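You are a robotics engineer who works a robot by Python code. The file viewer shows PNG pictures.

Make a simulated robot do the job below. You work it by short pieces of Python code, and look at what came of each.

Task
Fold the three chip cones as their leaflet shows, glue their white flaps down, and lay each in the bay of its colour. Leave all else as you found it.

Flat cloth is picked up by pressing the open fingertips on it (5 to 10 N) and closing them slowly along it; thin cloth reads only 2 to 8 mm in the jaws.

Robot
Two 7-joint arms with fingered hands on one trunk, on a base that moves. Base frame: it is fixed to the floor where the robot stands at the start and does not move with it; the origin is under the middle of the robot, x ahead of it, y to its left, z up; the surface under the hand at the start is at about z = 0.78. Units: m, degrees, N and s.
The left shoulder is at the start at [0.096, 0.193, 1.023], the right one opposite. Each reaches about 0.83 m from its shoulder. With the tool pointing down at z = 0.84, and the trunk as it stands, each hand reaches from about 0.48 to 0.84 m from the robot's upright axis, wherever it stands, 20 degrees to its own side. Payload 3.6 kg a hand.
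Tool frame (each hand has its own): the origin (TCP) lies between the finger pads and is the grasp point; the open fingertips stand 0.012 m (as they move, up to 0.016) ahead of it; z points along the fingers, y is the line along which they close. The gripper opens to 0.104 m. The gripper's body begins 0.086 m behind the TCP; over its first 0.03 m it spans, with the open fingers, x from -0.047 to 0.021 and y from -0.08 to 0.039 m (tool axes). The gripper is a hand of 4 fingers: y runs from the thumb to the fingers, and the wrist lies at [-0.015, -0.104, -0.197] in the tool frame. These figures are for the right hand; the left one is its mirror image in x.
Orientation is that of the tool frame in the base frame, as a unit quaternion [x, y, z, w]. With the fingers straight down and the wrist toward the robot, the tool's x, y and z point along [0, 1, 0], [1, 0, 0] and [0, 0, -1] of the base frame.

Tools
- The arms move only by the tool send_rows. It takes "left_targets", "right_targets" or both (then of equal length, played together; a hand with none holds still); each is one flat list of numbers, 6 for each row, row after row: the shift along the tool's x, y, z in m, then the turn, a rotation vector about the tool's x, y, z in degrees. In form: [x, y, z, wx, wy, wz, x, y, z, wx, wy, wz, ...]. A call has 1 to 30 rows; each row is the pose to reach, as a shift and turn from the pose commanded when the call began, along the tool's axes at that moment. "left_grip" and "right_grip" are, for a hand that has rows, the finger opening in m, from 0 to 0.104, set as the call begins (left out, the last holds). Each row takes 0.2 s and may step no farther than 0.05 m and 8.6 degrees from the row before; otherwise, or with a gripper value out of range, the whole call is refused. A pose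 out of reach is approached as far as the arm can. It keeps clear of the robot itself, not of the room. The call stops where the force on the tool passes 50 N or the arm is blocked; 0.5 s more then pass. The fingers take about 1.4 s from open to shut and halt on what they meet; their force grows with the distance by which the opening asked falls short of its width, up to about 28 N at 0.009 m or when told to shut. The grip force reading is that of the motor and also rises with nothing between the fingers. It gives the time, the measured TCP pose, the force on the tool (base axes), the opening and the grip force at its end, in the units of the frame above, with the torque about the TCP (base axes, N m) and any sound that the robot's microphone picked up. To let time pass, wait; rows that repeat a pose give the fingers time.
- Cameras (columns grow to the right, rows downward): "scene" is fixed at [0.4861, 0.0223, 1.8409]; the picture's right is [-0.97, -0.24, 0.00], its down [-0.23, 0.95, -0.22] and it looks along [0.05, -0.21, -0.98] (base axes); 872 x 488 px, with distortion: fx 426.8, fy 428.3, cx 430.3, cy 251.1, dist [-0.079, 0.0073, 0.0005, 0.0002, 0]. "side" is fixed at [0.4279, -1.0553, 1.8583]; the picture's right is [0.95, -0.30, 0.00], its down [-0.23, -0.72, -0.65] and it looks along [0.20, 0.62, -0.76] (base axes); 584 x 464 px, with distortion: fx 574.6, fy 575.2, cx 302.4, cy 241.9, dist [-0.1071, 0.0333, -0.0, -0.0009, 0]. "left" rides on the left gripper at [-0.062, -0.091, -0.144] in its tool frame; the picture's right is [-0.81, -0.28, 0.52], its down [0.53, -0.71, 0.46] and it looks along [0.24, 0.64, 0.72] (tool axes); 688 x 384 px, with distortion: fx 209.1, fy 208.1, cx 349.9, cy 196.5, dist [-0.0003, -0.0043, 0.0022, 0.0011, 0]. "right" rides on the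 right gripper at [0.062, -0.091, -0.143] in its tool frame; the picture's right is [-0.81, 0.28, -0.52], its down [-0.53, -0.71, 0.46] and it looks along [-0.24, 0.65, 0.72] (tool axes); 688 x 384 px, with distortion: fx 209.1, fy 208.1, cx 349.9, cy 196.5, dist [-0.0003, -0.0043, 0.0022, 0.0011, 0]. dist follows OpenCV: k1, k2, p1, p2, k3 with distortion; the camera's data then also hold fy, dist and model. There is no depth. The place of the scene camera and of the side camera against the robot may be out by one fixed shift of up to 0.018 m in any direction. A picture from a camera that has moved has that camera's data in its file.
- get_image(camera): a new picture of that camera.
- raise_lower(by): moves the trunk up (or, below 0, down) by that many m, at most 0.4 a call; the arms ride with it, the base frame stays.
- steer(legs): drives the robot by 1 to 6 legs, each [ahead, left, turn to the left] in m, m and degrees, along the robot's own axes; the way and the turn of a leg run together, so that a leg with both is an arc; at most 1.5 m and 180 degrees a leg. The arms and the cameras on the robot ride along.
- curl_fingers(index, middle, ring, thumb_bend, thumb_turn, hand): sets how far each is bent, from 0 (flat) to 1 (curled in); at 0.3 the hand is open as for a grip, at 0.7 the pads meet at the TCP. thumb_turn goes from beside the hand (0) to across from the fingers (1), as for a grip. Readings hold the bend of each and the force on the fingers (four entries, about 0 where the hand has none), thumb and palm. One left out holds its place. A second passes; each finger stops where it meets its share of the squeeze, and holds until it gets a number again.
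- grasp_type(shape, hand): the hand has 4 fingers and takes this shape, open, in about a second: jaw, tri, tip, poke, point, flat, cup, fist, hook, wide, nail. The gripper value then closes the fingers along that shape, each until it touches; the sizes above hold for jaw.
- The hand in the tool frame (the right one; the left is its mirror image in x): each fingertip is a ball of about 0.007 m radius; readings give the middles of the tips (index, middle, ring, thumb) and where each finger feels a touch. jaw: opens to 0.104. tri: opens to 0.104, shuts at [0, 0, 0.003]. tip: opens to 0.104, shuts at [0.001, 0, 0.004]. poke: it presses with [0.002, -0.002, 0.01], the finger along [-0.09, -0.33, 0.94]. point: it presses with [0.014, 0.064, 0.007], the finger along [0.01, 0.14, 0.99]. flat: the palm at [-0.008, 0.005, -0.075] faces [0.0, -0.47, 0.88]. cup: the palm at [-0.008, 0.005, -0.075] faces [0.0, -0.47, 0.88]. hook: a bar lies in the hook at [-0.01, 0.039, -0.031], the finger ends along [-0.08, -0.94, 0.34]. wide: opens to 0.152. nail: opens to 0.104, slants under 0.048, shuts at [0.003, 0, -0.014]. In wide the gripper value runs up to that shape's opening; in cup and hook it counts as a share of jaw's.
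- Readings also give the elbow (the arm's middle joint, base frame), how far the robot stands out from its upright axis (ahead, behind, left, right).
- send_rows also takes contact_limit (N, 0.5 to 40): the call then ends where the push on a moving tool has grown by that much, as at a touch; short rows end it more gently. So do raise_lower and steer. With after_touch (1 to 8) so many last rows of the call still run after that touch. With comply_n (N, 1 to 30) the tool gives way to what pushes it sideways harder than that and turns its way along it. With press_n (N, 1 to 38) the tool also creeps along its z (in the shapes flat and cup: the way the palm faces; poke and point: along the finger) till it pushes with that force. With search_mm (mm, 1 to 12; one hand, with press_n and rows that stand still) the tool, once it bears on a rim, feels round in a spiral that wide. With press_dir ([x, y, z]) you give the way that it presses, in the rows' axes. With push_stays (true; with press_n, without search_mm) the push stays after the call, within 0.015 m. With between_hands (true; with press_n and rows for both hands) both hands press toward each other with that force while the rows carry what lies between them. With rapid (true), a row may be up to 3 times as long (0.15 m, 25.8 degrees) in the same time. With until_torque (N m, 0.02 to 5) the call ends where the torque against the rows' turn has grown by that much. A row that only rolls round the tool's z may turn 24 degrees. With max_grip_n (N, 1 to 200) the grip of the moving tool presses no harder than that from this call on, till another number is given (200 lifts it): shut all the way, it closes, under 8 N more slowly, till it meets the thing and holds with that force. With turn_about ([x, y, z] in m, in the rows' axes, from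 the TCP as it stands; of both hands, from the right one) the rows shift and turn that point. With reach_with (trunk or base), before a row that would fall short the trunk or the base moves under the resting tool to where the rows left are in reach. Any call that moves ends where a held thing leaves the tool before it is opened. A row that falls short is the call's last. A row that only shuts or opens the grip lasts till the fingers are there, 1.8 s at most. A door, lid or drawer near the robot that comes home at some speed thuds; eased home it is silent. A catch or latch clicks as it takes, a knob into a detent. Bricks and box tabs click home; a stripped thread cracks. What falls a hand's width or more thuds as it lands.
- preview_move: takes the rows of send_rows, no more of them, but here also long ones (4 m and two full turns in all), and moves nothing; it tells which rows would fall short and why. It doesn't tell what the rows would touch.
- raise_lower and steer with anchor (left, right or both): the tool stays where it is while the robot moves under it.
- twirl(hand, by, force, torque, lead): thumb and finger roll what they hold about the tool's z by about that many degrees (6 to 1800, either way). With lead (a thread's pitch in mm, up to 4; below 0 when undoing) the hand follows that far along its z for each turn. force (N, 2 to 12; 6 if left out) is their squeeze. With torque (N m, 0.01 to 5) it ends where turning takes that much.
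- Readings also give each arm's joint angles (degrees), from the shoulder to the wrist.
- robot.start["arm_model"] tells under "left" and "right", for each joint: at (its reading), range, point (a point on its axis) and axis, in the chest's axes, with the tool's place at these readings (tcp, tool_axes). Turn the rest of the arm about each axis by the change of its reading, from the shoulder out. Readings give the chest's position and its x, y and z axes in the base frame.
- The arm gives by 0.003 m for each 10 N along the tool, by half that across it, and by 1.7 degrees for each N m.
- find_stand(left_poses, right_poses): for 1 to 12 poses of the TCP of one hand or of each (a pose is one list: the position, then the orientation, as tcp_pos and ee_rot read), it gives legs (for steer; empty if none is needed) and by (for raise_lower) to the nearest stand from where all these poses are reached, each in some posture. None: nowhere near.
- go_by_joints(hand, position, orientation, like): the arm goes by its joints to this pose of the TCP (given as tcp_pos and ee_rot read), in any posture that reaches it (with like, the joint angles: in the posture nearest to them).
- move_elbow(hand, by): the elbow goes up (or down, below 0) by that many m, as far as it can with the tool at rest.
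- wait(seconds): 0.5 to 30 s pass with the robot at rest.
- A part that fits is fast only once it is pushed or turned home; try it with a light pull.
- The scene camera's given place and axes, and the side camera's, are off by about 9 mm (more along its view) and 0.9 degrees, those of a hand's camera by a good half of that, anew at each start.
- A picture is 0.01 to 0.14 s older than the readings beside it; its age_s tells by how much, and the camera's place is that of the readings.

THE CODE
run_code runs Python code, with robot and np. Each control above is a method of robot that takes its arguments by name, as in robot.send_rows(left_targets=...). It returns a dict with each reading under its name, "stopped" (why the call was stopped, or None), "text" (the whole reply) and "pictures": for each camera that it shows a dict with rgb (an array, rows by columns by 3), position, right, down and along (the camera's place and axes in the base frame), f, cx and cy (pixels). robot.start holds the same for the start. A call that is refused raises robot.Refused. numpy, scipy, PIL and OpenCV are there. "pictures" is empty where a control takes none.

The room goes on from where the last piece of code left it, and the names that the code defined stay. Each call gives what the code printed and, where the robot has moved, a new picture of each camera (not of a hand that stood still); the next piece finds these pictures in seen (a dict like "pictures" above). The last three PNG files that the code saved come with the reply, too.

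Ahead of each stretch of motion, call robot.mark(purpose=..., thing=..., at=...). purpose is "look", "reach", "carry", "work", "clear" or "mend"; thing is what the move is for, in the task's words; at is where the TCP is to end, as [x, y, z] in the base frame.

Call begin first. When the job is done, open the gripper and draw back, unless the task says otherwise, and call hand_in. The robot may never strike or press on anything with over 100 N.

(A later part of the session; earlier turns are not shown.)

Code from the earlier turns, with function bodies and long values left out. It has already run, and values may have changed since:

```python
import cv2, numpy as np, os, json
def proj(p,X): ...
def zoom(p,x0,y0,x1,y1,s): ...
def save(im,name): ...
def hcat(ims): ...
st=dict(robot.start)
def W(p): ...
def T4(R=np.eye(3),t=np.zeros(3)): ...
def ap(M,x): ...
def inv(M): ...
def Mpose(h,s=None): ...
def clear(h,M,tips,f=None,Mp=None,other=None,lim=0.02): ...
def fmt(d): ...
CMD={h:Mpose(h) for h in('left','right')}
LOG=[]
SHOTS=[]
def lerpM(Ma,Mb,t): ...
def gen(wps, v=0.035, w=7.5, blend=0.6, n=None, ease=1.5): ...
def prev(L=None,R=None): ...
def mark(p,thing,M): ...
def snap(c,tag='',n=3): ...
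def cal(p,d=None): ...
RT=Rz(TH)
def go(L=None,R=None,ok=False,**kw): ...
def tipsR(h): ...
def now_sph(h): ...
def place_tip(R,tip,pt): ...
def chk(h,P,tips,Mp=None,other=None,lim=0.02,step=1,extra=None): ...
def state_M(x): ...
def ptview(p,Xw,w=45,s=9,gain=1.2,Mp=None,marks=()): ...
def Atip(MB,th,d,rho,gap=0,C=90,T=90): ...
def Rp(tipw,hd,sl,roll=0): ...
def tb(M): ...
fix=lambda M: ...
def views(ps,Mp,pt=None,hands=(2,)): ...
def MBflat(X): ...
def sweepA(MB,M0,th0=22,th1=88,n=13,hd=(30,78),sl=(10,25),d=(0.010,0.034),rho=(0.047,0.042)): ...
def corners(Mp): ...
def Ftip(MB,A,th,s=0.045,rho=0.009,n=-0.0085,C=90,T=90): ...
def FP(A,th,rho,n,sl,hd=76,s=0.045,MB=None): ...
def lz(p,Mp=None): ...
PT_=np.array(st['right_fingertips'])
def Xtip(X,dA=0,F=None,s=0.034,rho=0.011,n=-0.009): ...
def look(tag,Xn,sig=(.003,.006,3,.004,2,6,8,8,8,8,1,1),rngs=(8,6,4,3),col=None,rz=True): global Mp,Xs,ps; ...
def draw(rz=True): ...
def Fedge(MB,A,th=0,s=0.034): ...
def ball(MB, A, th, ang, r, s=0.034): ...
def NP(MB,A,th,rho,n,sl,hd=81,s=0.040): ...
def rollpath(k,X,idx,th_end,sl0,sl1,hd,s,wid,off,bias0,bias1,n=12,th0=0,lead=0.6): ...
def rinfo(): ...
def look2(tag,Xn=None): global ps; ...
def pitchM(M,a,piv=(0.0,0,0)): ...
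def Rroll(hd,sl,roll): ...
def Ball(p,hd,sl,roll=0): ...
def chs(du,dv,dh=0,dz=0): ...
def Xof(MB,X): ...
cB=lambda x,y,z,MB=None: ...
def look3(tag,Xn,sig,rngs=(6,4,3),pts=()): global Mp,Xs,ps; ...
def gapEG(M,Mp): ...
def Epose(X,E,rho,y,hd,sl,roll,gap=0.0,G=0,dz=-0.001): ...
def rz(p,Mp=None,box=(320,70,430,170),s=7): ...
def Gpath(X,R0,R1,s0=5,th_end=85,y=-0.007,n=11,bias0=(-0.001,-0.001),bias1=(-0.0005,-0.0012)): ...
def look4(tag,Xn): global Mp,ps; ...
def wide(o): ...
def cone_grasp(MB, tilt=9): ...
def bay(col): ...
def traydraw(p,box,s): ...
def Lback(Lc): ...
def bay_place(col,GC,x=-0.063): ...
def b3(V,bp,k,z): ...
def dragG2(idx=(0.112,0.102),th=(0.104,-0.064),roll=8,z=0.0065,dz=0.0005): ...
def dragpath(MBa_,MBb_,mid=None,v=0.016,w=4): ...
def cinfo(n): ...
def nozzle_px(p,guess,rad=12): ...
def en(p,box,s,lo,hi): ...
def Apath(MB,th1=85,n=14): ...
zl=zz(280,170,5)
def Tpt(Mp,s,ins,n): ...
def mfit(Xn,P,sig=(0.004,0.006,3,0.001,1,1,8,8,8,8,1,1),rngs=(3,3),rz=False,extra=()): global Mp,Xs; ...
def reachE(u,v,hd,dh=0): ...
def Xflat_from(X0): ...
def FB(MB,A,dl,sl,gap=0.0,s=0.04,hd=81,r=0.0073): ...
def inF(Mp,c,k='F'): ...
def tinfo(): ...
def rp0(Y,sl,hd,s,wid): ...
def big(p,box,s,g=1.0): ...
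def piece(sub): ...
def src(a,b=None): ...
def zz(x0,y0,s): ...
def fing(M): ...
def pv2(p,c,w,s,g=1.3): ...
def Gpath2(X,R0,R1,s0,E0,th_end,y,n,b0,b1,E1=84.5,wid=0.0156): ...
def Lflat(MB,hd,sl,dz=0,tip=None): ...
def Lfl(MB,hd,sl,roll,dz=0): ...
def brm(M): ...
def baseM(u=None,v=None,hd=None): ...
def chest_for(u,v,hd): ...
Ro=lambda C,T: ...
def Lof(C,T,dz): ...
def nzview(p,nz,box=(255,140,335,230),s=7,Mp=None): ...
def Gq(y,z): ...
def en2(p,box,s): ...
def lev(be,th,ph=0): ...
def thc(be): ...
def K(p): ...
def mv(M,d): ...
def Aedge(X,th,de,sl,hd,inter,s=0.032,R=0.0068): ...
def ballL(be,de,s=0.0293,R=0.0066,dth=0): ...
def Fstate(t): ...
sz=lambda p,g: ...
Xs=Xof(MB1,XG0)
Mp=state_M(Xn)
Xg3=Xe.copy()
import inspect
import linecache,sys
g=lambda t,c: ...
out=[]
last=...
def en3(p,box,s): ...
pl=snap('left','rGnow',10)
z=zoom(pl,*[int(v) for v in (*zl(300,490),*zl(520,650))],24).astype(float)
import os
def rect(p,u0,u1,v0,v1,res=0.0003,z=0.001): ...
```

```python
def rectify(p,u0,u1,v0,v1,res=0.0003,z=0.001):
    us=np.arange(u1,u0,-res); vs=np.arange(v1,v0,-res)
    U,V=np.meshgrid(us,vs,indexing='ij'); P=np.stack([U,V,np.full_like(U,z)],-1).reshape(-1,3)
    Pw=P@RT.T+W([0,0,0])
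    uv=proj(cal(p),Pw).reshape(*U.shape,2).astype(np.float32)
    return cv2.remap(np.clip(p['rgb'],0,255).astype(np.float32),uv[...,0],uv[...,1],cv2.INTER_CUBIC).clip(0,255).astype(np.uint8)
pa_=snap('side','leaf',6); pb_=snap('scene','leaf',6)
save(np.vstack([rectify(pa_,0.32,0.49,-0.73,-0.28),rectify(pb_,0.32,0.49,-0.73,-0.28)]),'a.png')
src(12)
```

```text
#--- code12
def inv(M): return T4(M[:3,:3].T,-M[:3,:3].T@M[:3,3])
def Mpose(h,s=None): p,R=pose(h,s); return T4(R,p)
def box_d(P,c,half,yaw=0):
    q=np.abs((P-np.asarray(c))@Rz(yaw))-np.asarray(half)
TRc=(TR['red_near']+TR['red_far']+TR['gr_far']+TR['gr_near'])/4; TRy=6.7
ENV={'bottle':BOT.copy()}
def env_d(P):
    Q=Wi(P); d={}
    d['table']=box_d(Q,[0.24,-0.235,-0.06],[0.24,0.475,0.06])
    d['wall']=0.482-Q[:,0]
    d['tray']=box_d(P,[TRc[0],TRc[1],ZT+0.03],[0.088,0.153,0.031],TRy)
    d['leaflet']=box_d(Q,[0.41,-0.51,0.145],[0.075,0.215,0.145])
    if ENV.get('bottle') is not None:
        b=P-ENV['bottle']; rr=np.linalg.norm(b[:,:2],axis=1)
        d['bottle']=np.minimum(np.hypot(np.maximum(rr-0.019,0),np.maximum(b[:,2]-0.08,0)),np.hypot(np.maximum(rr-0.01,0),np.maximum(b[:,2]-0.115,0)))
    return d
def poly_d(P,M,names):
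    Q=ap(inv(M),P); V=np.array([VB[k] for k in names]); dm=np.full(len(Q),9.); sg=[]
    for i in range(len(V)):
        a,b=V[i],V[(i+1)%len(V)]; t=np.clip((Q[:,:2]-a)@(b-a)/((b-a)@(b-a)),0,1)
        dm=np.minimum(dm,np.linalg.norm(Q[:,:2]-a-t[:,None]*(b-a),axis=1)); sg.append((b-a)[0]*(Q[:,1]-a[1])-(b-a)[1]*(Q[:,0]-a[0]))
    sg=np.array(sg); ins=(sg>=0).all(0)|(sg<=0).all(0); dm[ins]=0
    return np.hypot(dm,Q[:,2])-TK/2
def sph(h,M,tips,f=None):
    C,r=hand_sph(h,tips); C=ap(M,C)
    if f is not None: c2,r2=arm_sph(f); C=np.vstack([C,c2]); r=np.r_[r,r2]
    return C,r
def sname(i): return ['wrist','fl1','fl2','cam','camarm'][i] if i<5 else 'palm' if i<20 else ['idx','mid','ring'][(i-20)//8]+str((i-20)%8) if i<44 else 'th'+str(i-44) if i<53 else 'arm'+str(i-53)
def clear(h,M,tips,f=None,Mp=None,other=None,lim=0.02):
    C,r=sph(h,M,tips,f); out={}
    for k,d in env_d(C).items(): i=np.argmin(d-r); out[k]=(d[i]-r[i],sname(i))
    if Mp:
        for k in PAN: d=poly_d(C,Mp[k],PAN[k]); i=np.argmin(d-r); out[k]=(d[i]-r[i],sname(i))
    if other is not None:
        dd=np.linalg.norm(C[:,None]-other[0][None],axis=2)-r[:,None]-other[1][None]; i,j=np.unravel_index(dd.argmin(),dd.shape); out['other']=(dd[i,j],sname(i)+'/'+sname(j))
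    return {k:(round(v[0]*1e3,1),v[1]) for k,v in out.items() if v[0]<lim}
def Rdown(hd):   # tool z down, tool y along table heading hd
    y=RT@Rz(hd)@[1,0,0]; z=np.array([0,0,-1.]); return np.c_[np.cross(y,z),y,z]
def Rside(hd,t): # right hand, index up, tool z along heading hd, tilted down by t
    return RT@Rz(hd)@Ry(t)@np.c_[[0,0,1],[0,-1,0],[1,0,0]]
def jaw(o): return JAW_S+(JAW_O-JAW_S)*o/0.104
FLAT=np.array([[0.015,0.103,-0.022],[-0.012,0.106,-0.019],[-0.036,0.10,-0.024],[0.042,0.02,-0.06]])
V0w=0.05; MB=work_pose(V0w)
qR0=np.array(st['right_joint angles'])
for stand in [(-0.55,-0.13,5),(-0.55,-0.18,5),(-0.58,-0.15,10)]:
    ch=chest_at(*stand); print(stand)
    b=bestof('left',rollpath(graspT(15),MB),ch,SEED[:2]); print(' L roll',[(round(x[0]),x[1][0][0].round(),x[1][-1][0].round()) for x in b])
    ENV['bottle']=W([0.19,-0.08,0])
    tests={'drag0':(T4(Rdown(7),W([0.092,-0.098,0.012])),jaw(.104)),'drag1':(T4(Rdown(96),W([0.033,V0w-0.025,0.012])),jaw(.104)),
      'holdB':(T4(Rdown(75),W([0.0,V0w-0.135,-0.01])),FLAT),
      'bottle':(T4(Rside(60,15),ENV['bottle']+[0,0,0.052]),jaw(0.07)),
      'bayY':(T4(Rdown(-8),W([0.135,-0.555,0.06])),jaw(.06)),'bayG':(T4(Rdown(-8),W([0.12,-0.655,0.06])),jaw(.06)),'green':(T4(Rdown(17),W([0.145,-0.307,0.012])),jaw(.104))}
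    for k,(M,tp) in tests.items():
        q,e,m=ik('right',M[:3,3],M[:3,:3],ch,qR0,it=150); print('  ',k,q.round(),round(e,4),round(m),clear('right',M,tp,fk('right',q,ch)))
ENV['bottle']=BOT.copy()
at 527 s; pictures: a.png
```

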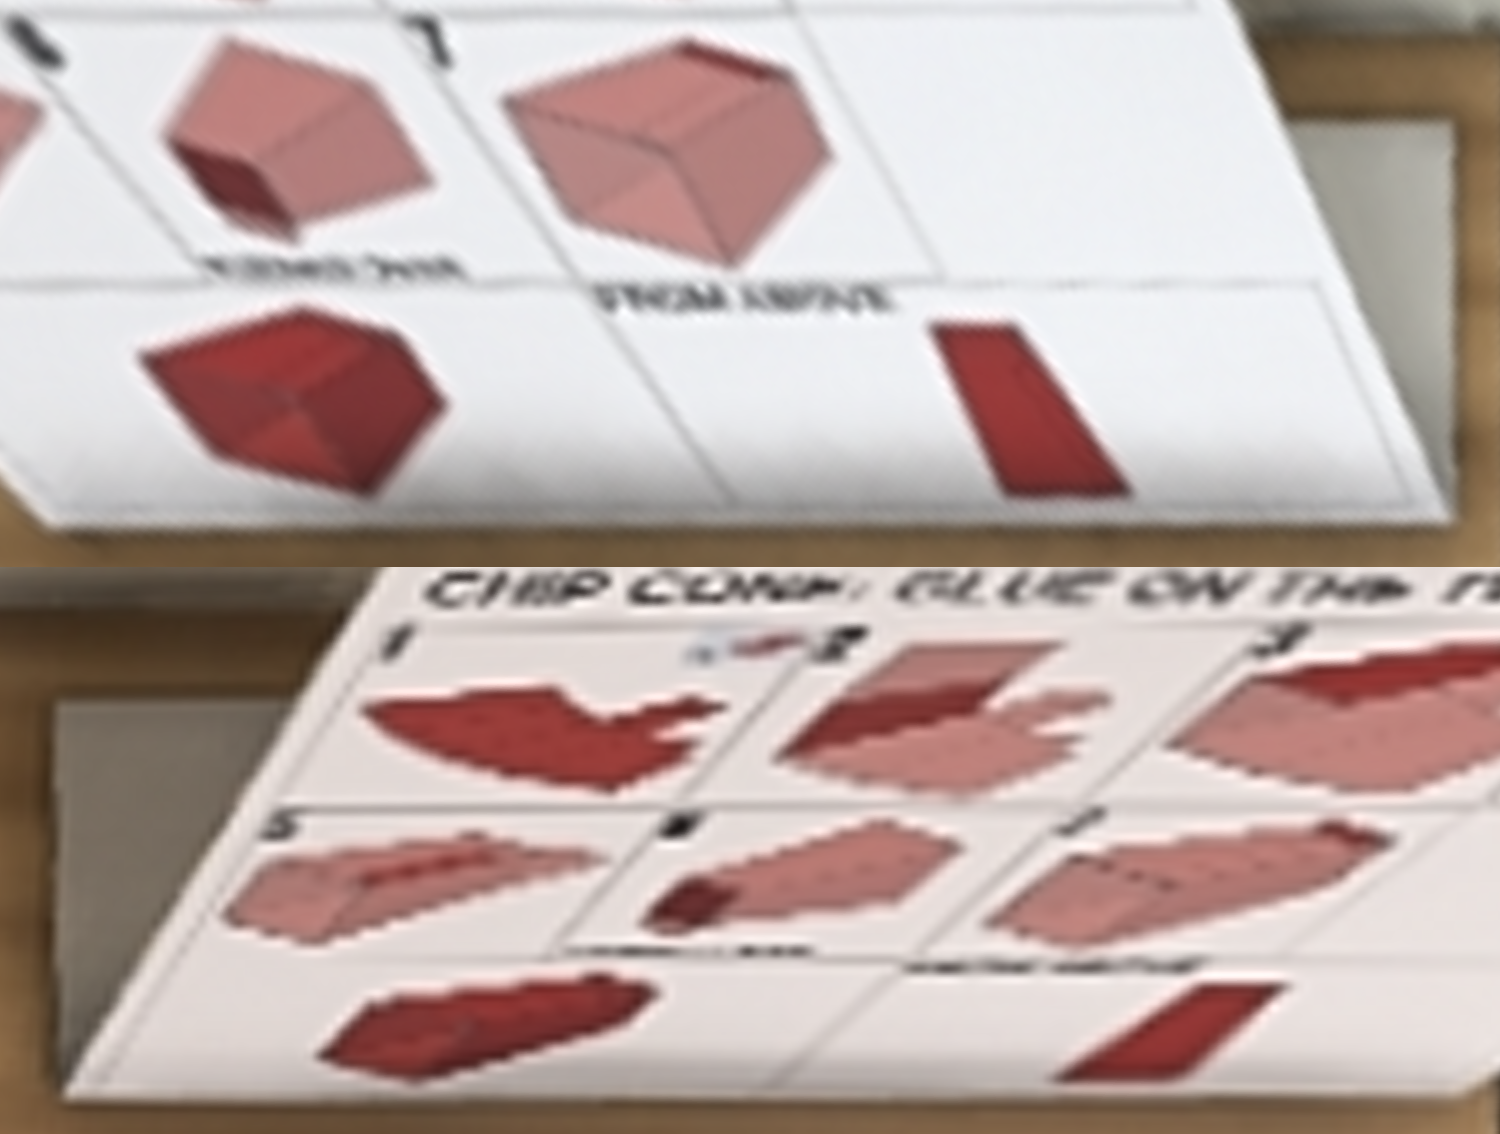

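```python
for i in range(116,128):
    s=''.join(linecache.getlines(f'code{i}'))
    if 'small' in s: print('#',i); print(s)
ps=[snap(c,'rGf2',4) for c in('scene','side','left','right')]
Xn=Xg3.copy(); Xn[10:]=[46,45]
mfit(Xn,dict(M1=(700,668),M2=(195,853),N3=(315,570),N4=(478,514),E1=(484,568),E2=(337,615)),sig=(.003,.003,2,.001,1,1,2,2,2,1,8,12),rz=False,rngs=(3,2))
print(Xs.round(4))
c=ap(Mp['B'],[0.13,0,0.035]); save(hcat([ptview(ps[0],c,25,16),ptview(ps[0],c,25,16,Mp=Mp)]),'c.png')
```

```text
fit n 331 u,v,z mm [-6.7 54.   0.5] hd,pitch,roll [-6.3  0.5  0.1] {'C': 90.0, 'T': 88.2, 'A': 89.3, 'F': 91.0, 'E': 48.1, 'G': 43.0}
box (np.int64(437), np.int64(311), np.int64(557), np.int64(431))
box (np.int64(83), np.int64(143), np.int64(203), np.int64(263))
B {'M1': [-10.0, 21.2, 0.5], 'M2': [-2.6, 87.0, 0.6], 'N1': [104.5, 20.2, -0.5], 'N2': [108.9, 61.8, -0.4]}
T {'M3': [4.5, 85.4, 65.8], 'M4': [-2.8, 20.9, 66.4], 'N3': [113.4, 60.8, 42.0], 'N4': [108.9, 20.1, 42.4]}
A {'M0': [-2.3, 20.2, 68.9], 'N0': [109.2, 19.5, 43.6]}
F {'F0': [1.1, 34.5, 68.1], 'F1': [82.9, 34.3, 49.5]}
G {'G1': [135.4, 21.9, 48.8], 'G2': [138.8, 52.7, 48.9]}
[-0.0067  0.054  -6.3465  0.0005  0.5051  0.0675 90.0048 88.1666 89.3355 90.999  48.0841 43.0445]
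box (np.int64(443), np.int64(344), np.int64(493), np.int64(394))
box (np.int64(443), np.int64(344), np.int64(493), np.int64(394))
at 527 s; pictures: a.png, b.png, c.png
```

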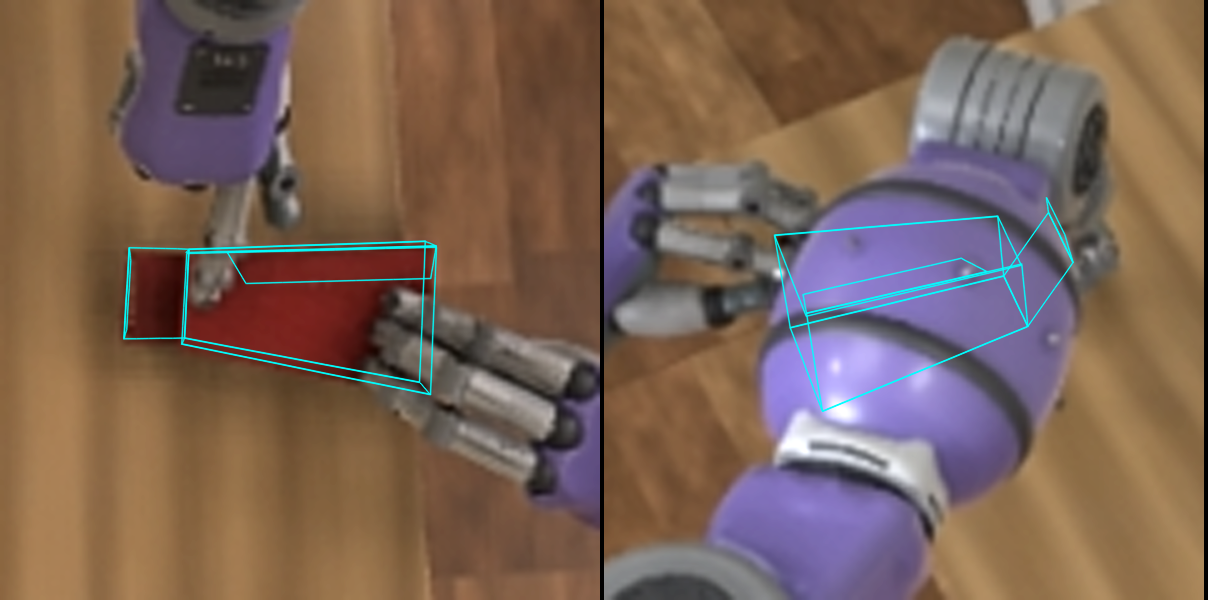

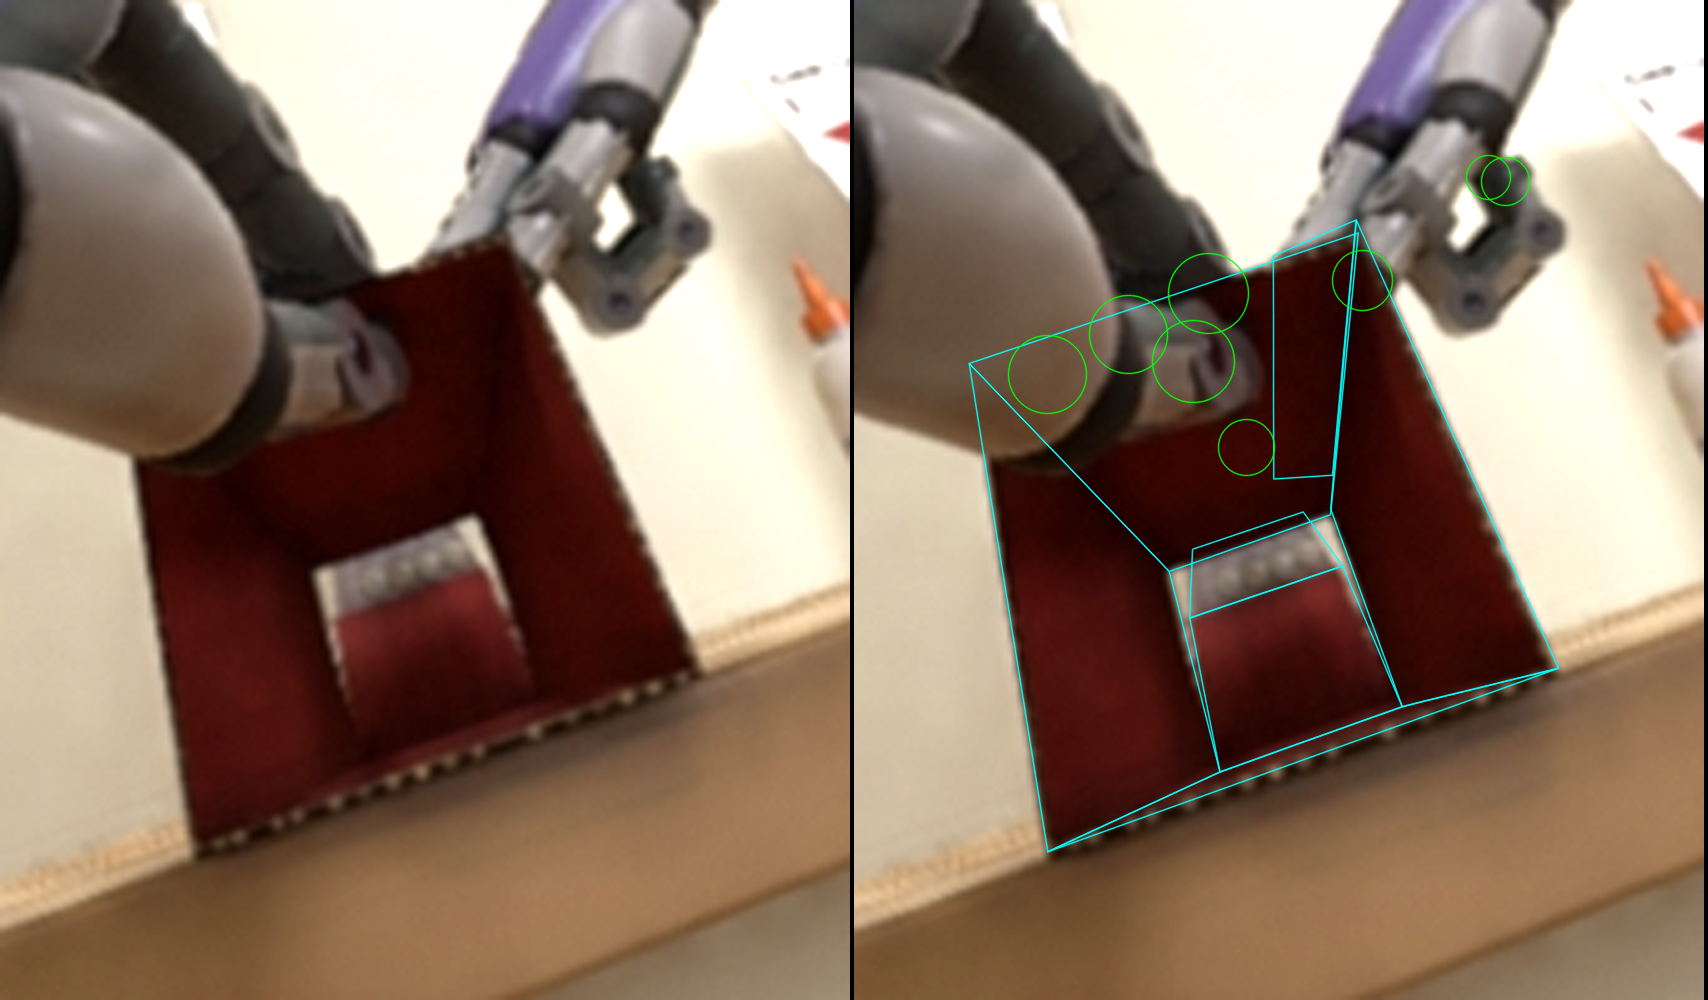

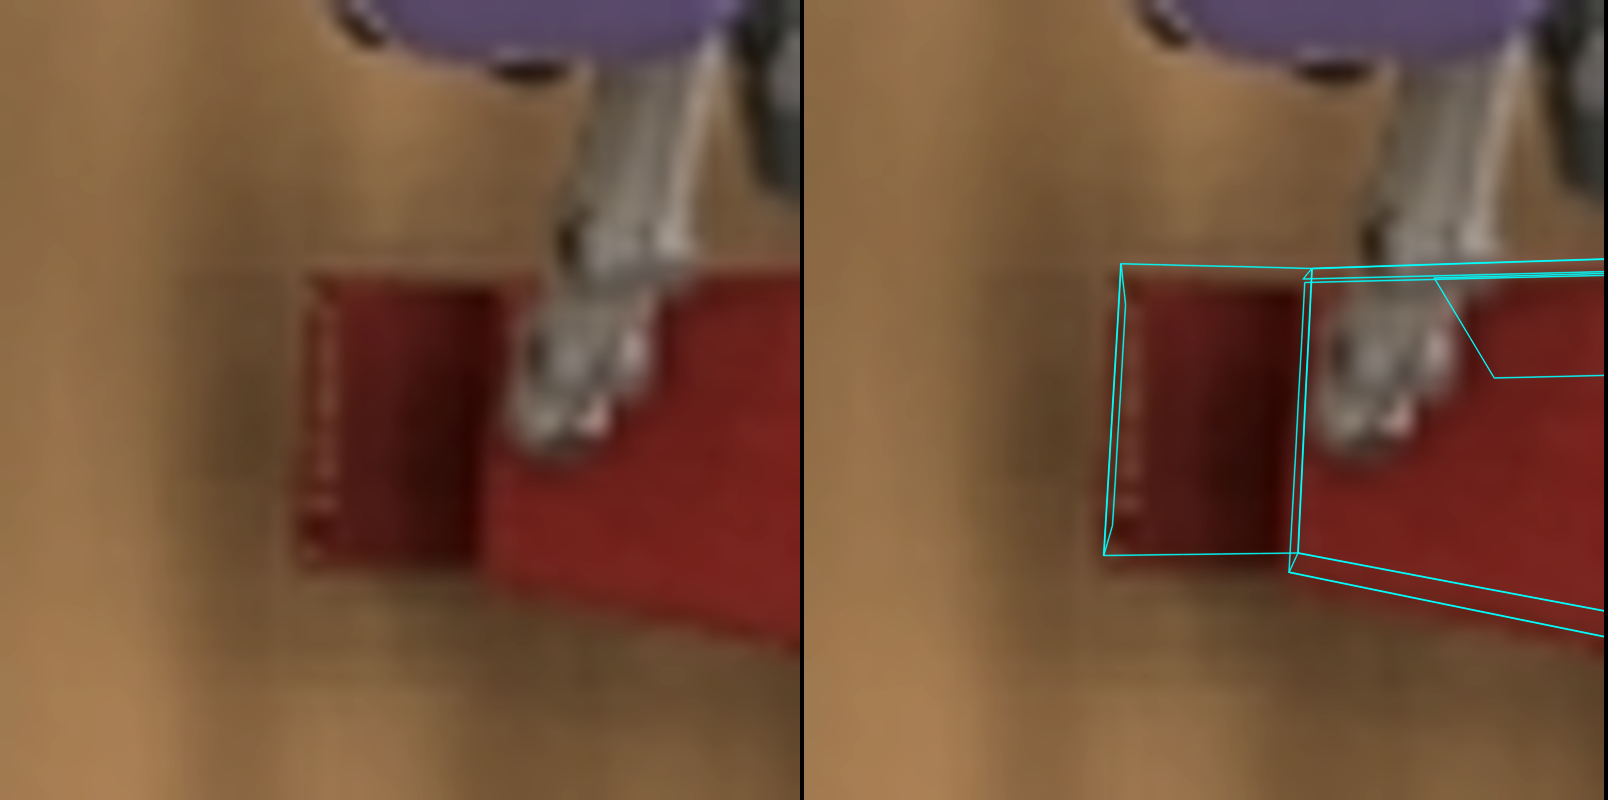

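```python
Xq=Xg3.copy(); Xq[0]=-0.0059; Xq[1]=0.054; Xq[2]=-6.5; Xq[7:10]=[88.5,89,91]
MBq=state_M(Xq)['B']
pa=ap(Mpose('right'),tipsR('right')[0]); oc=ap(CMD['right'],PT_[0])-pa; print('oc',oc@RT*1e3,'tcp cmd-act',(CMD['right'][:3,3]-Mpose('right')[:3,3])@RT*1e3, 'ball in B',(ap(inv(MBq),pa)*1e3).round(1))
for i in (200,202,203,206): l=LOG[i]; print(i,np.array(l['right_fingertips'][0]),PT_[0])
def EGpose(E,G,rho,y,R,bx=0,bz=0):
    Y=Xq.copy(); Y[10]=E; Y[11]=G; Mq=state_M(Y)
    return place_tip(R,PT_[0],ap(Mq['G'],[0.1598+rho,y,-0.0072])+MBq[:3,:3]@[bx,0,bz]),Mq
Ra,Rb=Rroll(72,25,13),Rroll(79,36,-15)
Rl=lambda t: lerpM(T4(Ra,np.zeros(3)),T4(Rb,np.zeros(3)),t)[:3,:3]
keys=[(48,50,0.0125,0.0,0,0),(57,52,0.0124,0.12,0,0),(66,55,0.0122,0.27,-0.0003,0),(75,59,0.012,0.45,-0.0006,0),(84.5,66,0.0116,0.68,-0.001,0),(84.5,78,0.0112,0.88,-0.001,0),(84.5,88,0.0108,1,-0.001,0)]
KQ=[EGpose(E,G,rho,-0.005,Rl(t),bx,bz) for E,G,rho,t,bx,bz in keys]
for k,(M,Mq) in zip(keys,KQ): print(k[:2],(ap(inv(MBq),ap(M,PT_[0]))*1e3).round(1),'edge',(ap(inv(MBq),ap(Mq['G'],[0.1754,0,0]))*1e3).round(1),'gap',round(gapEG(M,Mq)*1e3,1),fmt(clear('right',M,PT_,Mp=Mq,other=now_sph('left'),lim=0.012)))
```

```text
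oc [-1.1624 -0.4663 -0.003 ] tcp cmd-act [-0.3962 -0.6132  0.1852] ball in B [110.6  -6.4  61.7]
200 [ 0.0124  0.096  -0.0251] [ 0.0124  0.096  -0.0248]
202 [ 0.0121  0.0965 -0.0249] [ 0.0124  0.096  -0.0248]
203 [ 0.0105  0.0955 -0.0254] [ 0.0124  0.096  -0.0248]
206 [ 0.012   0.0957 -0.0253] [ 0.0124  0.096  -0.0248]
(48, 50) [150.1  -5.1  47.3] edge [142.5  -0.2  49.3] gap -1.7 E:7(idx7) G:-0(idx7)
(57, 52) [141.8  -5.2  52.3] edge [133.9  -0.2  53. ] gap -0.7 E:7(idx7) G:-0(idx7)
(66, 55) [132.3  -5.3  55.8] edge [124.7  -0.3  55. ] gap -1.0 T:12(idx7) E:7(idx7) G:-1(idx7)
(75, 59) [122.2  -5.3  57.7] edge [115.2  -0.3  55.3] gap -1.1 T:8(idx7) E:7(idx7) G:-1(idx7)
(84.5, 66) [111.   -5.4  57.3] edge [105.   -0.4  53.1] gap -1.2 T:6(idx7) E:7(idx7) G:-1(idx7)
(84.5, 78) [109.1  -5.4  55.6] edge [103.7  -0.3  50.1] gap -1.0 T:3(idx7) F:11(idx7) E:6(idx7) G:-1(idx7)
(84.5, 88) [107.8  -5.4  53.9] edge [103.1  -0.3  47.4] gap -0.8 T:2(idx7) A:11(idx7) F:10(idx7) E:6(idx7) G:-0(idx7)
at 527 s; pictures: none, as the robot has not moved
```

```python
bp=lambda R,x,y,z: mv(place_tip(R,PT_[0],ap(MBq,np.array([x,y,z])*1e-3)),oc*0.6)
wa=[CMD['right'],bp(Rl(0.62),131,-6,63),bp(Rl(0.25),151,-5.5,59.5),bp(Rl(0.05),157,-5,50.5),bp(Rl(0),153,-5,45.5)]
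Pa=gen(wa,v=0.011,w=6,ease=1.2)
wb=[Pa[-1]]+[mv(M,oc*0.6+np.array([0,0,dz])) for (M,_),dz in zip(KQ,(-0.0006,-0.0008,-0.001,-0.001,-0.0008,-0.0003,0.0003))]
Pb=gen(wb,v=0.0048,w=4,ease=1.2)
print(len(Pa),len(Pb)); print([(ap(inv(MBq),ap(M,PT_[0])-oc*0.6)*1e3).round(1).tolist() for M in Pa+Pb])
Y=Xq.copy(); Y[10:]=[48,50]; print([round(float(gapEG(M,state_M(Y)))*1e3,1) for M in Pa]); Y[11]=42; print([round(float(gapEG(M,state_M(Y)))*1e3,1) for M in Pa])
Y[10]=-30; chk('right',Pa+Pb,PT_,Mp=state_M(Y),other=now_sph('left')); prev(R=Pa+Pb)
```

```text
8 12
[[113.7, -6.3, 62.1], [122.5, -5.9, 62.8], [131.3, -5.6, 62.7], [140.1, -5.4, 61.7], [148.6, -5.3, 59.7], [154.4, -5.1, 54.4], [154.9, -5.0, 47.9], [153.0, -5.0, 45.5], [151.3, -5.1, 46.2], [146.7, -5.1, 48.7], [141.7, -5.2, 51.4], [135.9, -5.2, 53.6], [129.8, -5.2, 55.3], [123.9, -5.2, 56.3], [118.4, -5.2, 56.7], [113.5, -5.2, 56.6], [110.5, -5.3, 56.2], [109.3, -5.3, 55.5], [108.2, -5.3, 54.6], [107.8, -5.4, 54.2]]
[24.2, 16.8, 9.9, 4.8, 3.7, 4.4, 2.4, -0.2]
[26.1, 18.5, 11.4, 5.4, 2.8, 2.4, 0.4, -2.3]
right 20 rows margin 32 maxstep 4 (array([124.,  13., -77.,  51.,  92., -69., -46.]), array([123.,  13., -77.,  54.,  91., -69., -46.]))
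    T:2(idx7@19) A:11(idx7@19) F:9(idx7@19)
preview: every row is in reach
right fingertips at the last pose, as now bent (base frame): [[0.397, 0.063, 0.834], [0.43, -0.028, 0.886], [0.443, -0.027, 0.895], [0.372, 0.022, 0.856]]
at 527 s; pictures: scene, side
```

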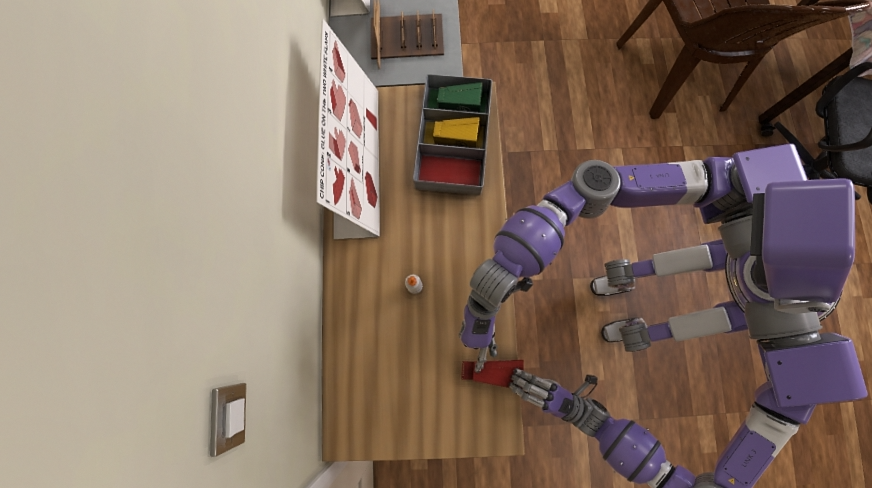

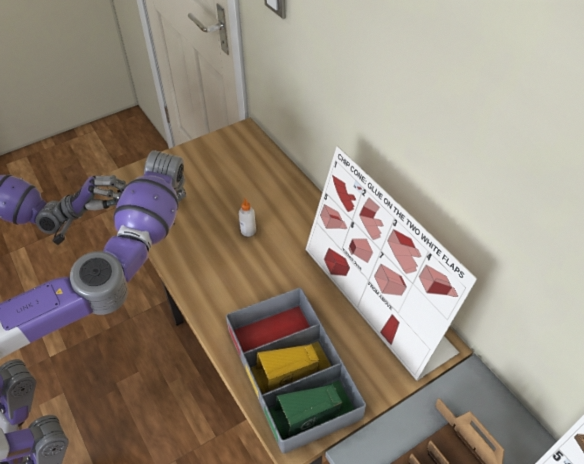

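```python
wa=[CMD['right'],bp(Rl(0.62),131,-6,63.5),bp(Rl(0.25),152,-5.5,60.5),bp(Rl(0.05),158,-5,51),bp(Rl(0),153,-5,45.5)]
Pa=gen(wa,v=0.011,w=6,ease=1.2)
mark('mend','red chip cone: small white flap',Pa[-1])
r=go(R=Pa); tinfo(); print((ap(inv(MBq),ap(Mpose('right'),tipsR('right')[0]))*1e3).round(1),st['time_s'])
Xn=Xq.copy(); Xn[10:]=[48,50]
look4('rGb1',Xn)
```

```text
t 529.1 stopped: None
 right: uvz [113.  -57.4  17. ] err [0.3 0.6 1.8] 0.4deg F [-0.5  0.2  0.5] open 0.0382 grip 0.1 ff [0.1, 0.0, 0.0, 0.0, 0.0, 0.0] q [118, 11, -73, 38, 104, -66, -36] el [-140. -315.  200.]
  left_touch: [[-0.0034, 0.0007, 0.0059], [0.0107, 0.0009, 0.0023], [0.0281, 0.0009, -0.0001], [0.0013, -0.0001, 0.0038]] | right joints allow a turn about the tool's z of: [110.0, 0.0]
ball [145.2  31.8  47.9] tip [ 0.012   0.0957 -0.0253] ff 0.1 no touch reading
[152.6  -5.   47.4] 529.1
box (np.int64(450), np.int64(340), np.int64(510), np.int64(400))
box (np.int64(127), np.int64(165), np.int64(187), np.int64(225))
at 529 s; pictures: scene, right, side, a.png, b.png, c.png
```

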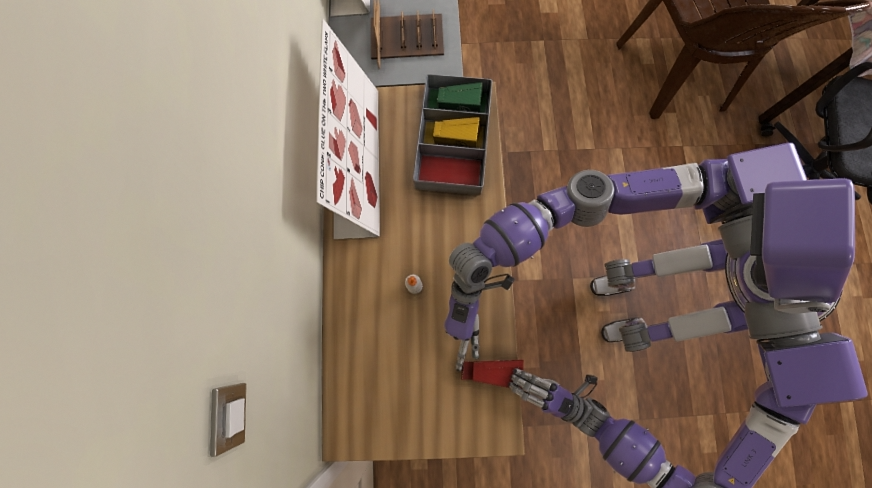

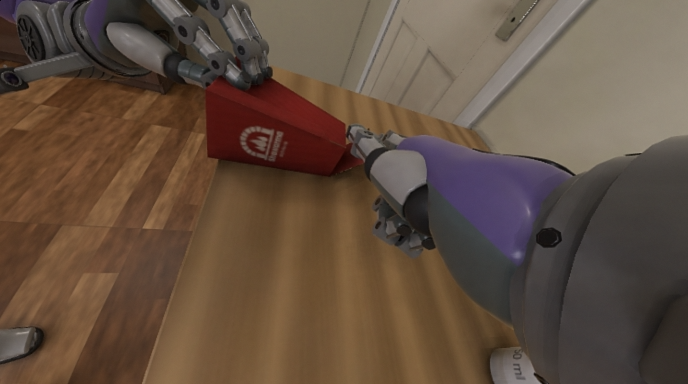

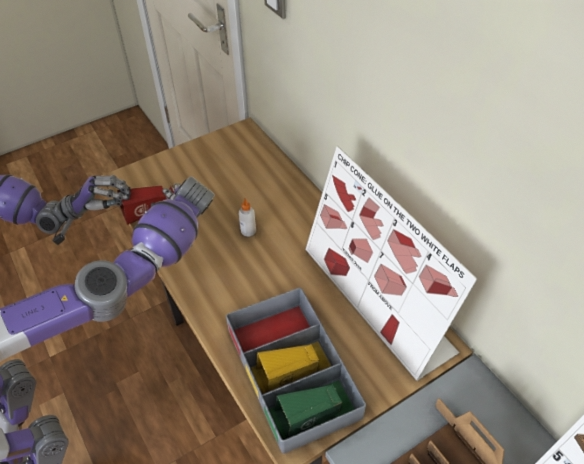

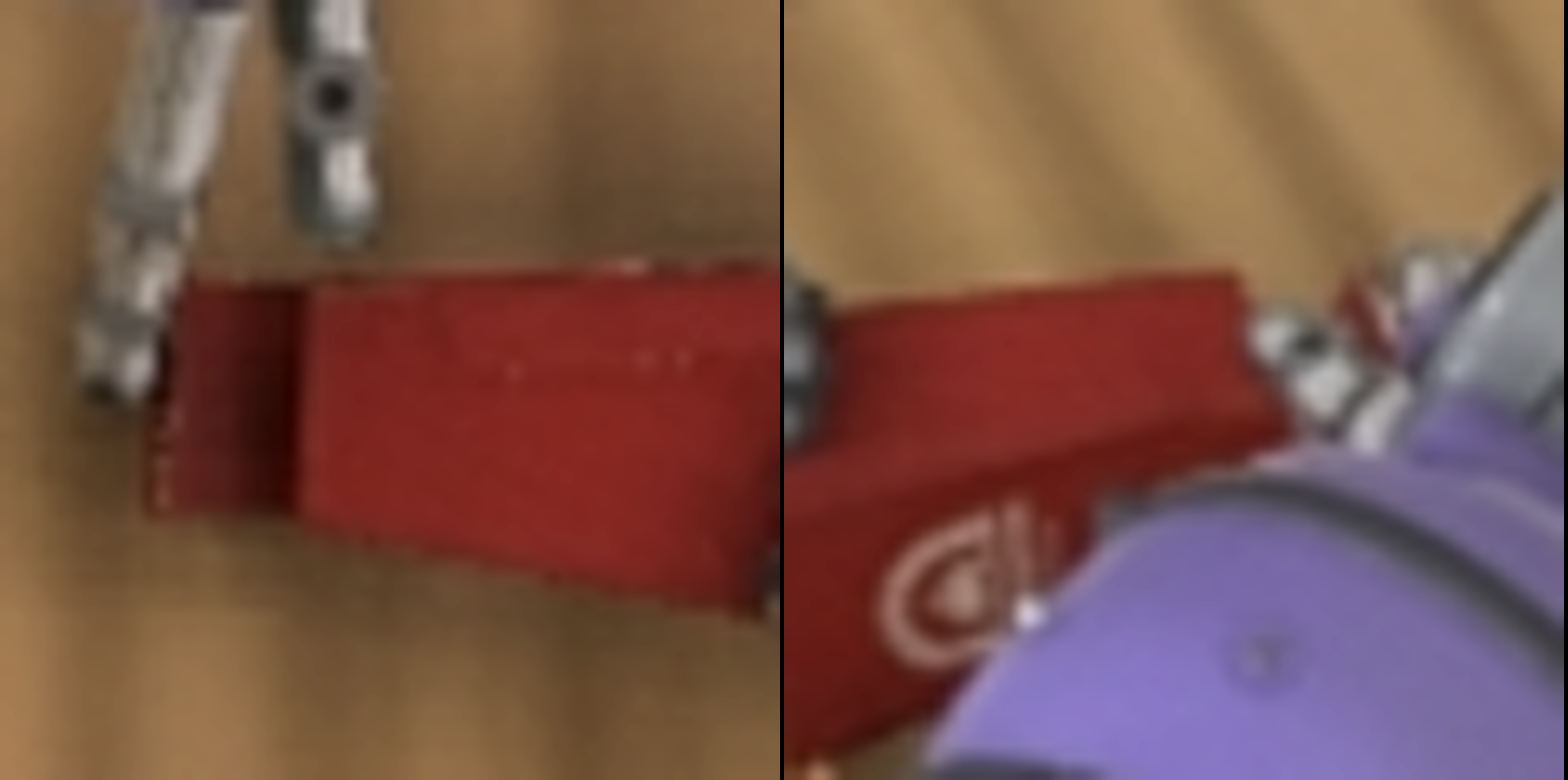

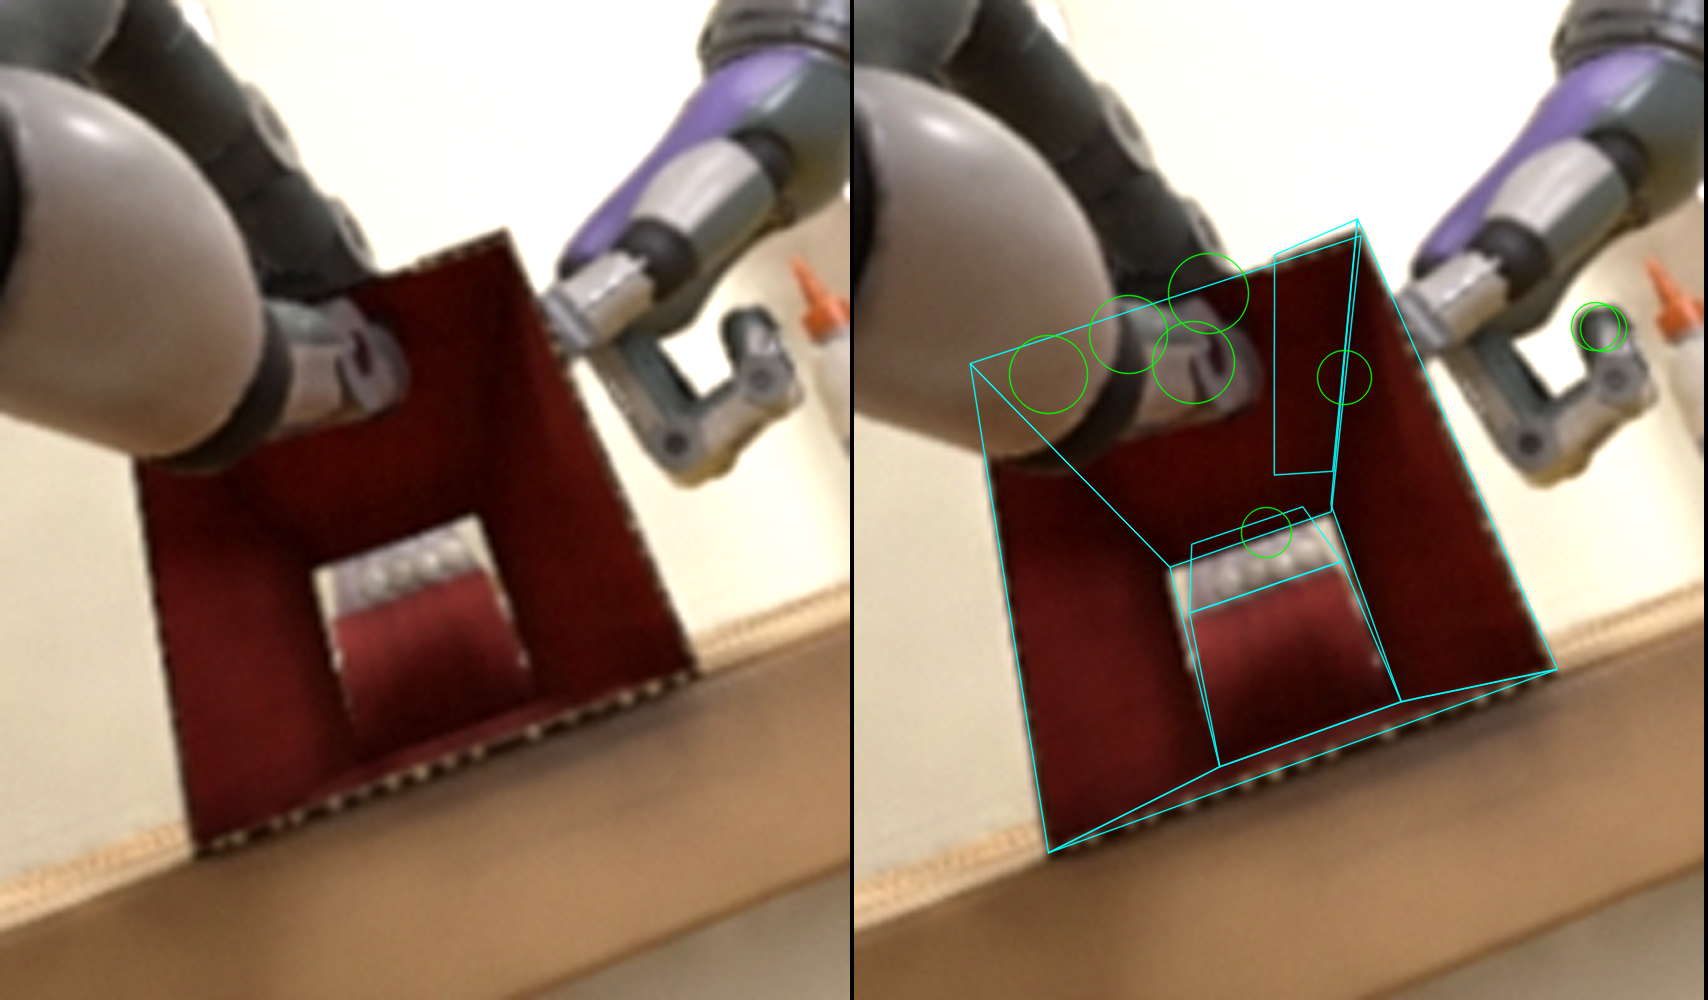

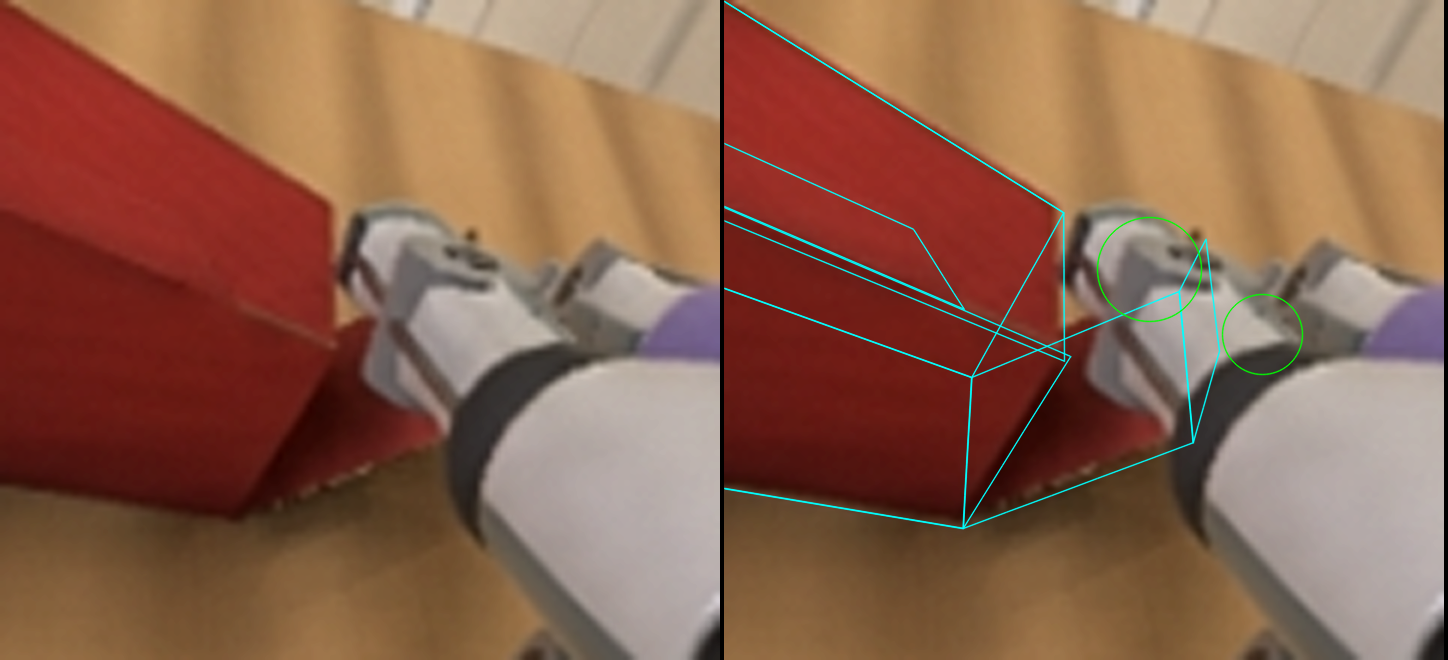

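```python
wb=[CMD['right']]+[mv(M,oc*0.6+np.array([0,0,dz])) for (M,_),dz in zip(KQ,(-0.0016,-0.0013,-0.001,-0.001,-0.001,-0.0008,-0.0004))]
Pb=gen(wb,v=0.0046,w=4,ease=1.2)
print([(ap(inv(MBq),ap(M,PT_[0])-oc*0.6)*1e3).round(1).tolist() for M in Pb])
mark('mend','red chip cone: small white flap',Pb[-1])
r=go(R=Pb); tinfo(); print((ap(inv(MBq),ap(Mpose('right'),tipsR('right')[0]))*1e3).round(1),st['time_s'])
Xn=Xq.copy(); Xn[10:]=[84.5,88]
look4('rGb2',Xn)
```

```text
[[151.2, -5.1, 45.6], [146.8, -5.1, 47.8], [142.1, -5.2, 50.6], [136.8, -5.2, 53.1], [131.0, -5.2, 55.0], [124.9, -5.2, 56.2], [119.1, -5.2, 56.7], [113.9, -5.2, 56.5], [110.6, -5.3, 56.0], [109.4, -5.3, 55.1], [108.3, -5.3, 54.0], [107.8, -5.4, 53.5]]
t 532.0 stopped: None
 right: uvz [112.2 -61.2  48.9] err [1.7 1.7 1.7] 0.4deg F [-0.5  0.5  1.1] open 0.0387 grip 0.8 ff [1.2, 0.0, 0.0, 0.0, 0.0, 0.0] q [124, 13, -79, 54, 92, -68, -45] el [-142. -320.  229.]
  left_touch: [[-0.004, 0.0012, 0.0052], [0.0106, 0.0006, 0.0033], [0.0286, 0.001, -0.0002], [0.0009, 0.0, 0.0037]] | right_touch: [[0.0133, 0.0975, -0.0201], -, -, -] | right joints allow a turn about the tool's z of: [150.0, -20.0]
ball [102.9  37.7  55.4] tip [ 0.0116  0.0958 -0.0247] ff 1.2 touch along/up/side 3.7 -3.2 1.7
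[110.   -3.8  54.9] 532.0
box (np.int64(450), np.int64(340), np.int64(510), np.int64(400))
box (np.int64(127), np.int64(165), np.int64(187), np.int64(225))
at 532 s; pictures: scene, right, side, a.png, b.png, c.png
```

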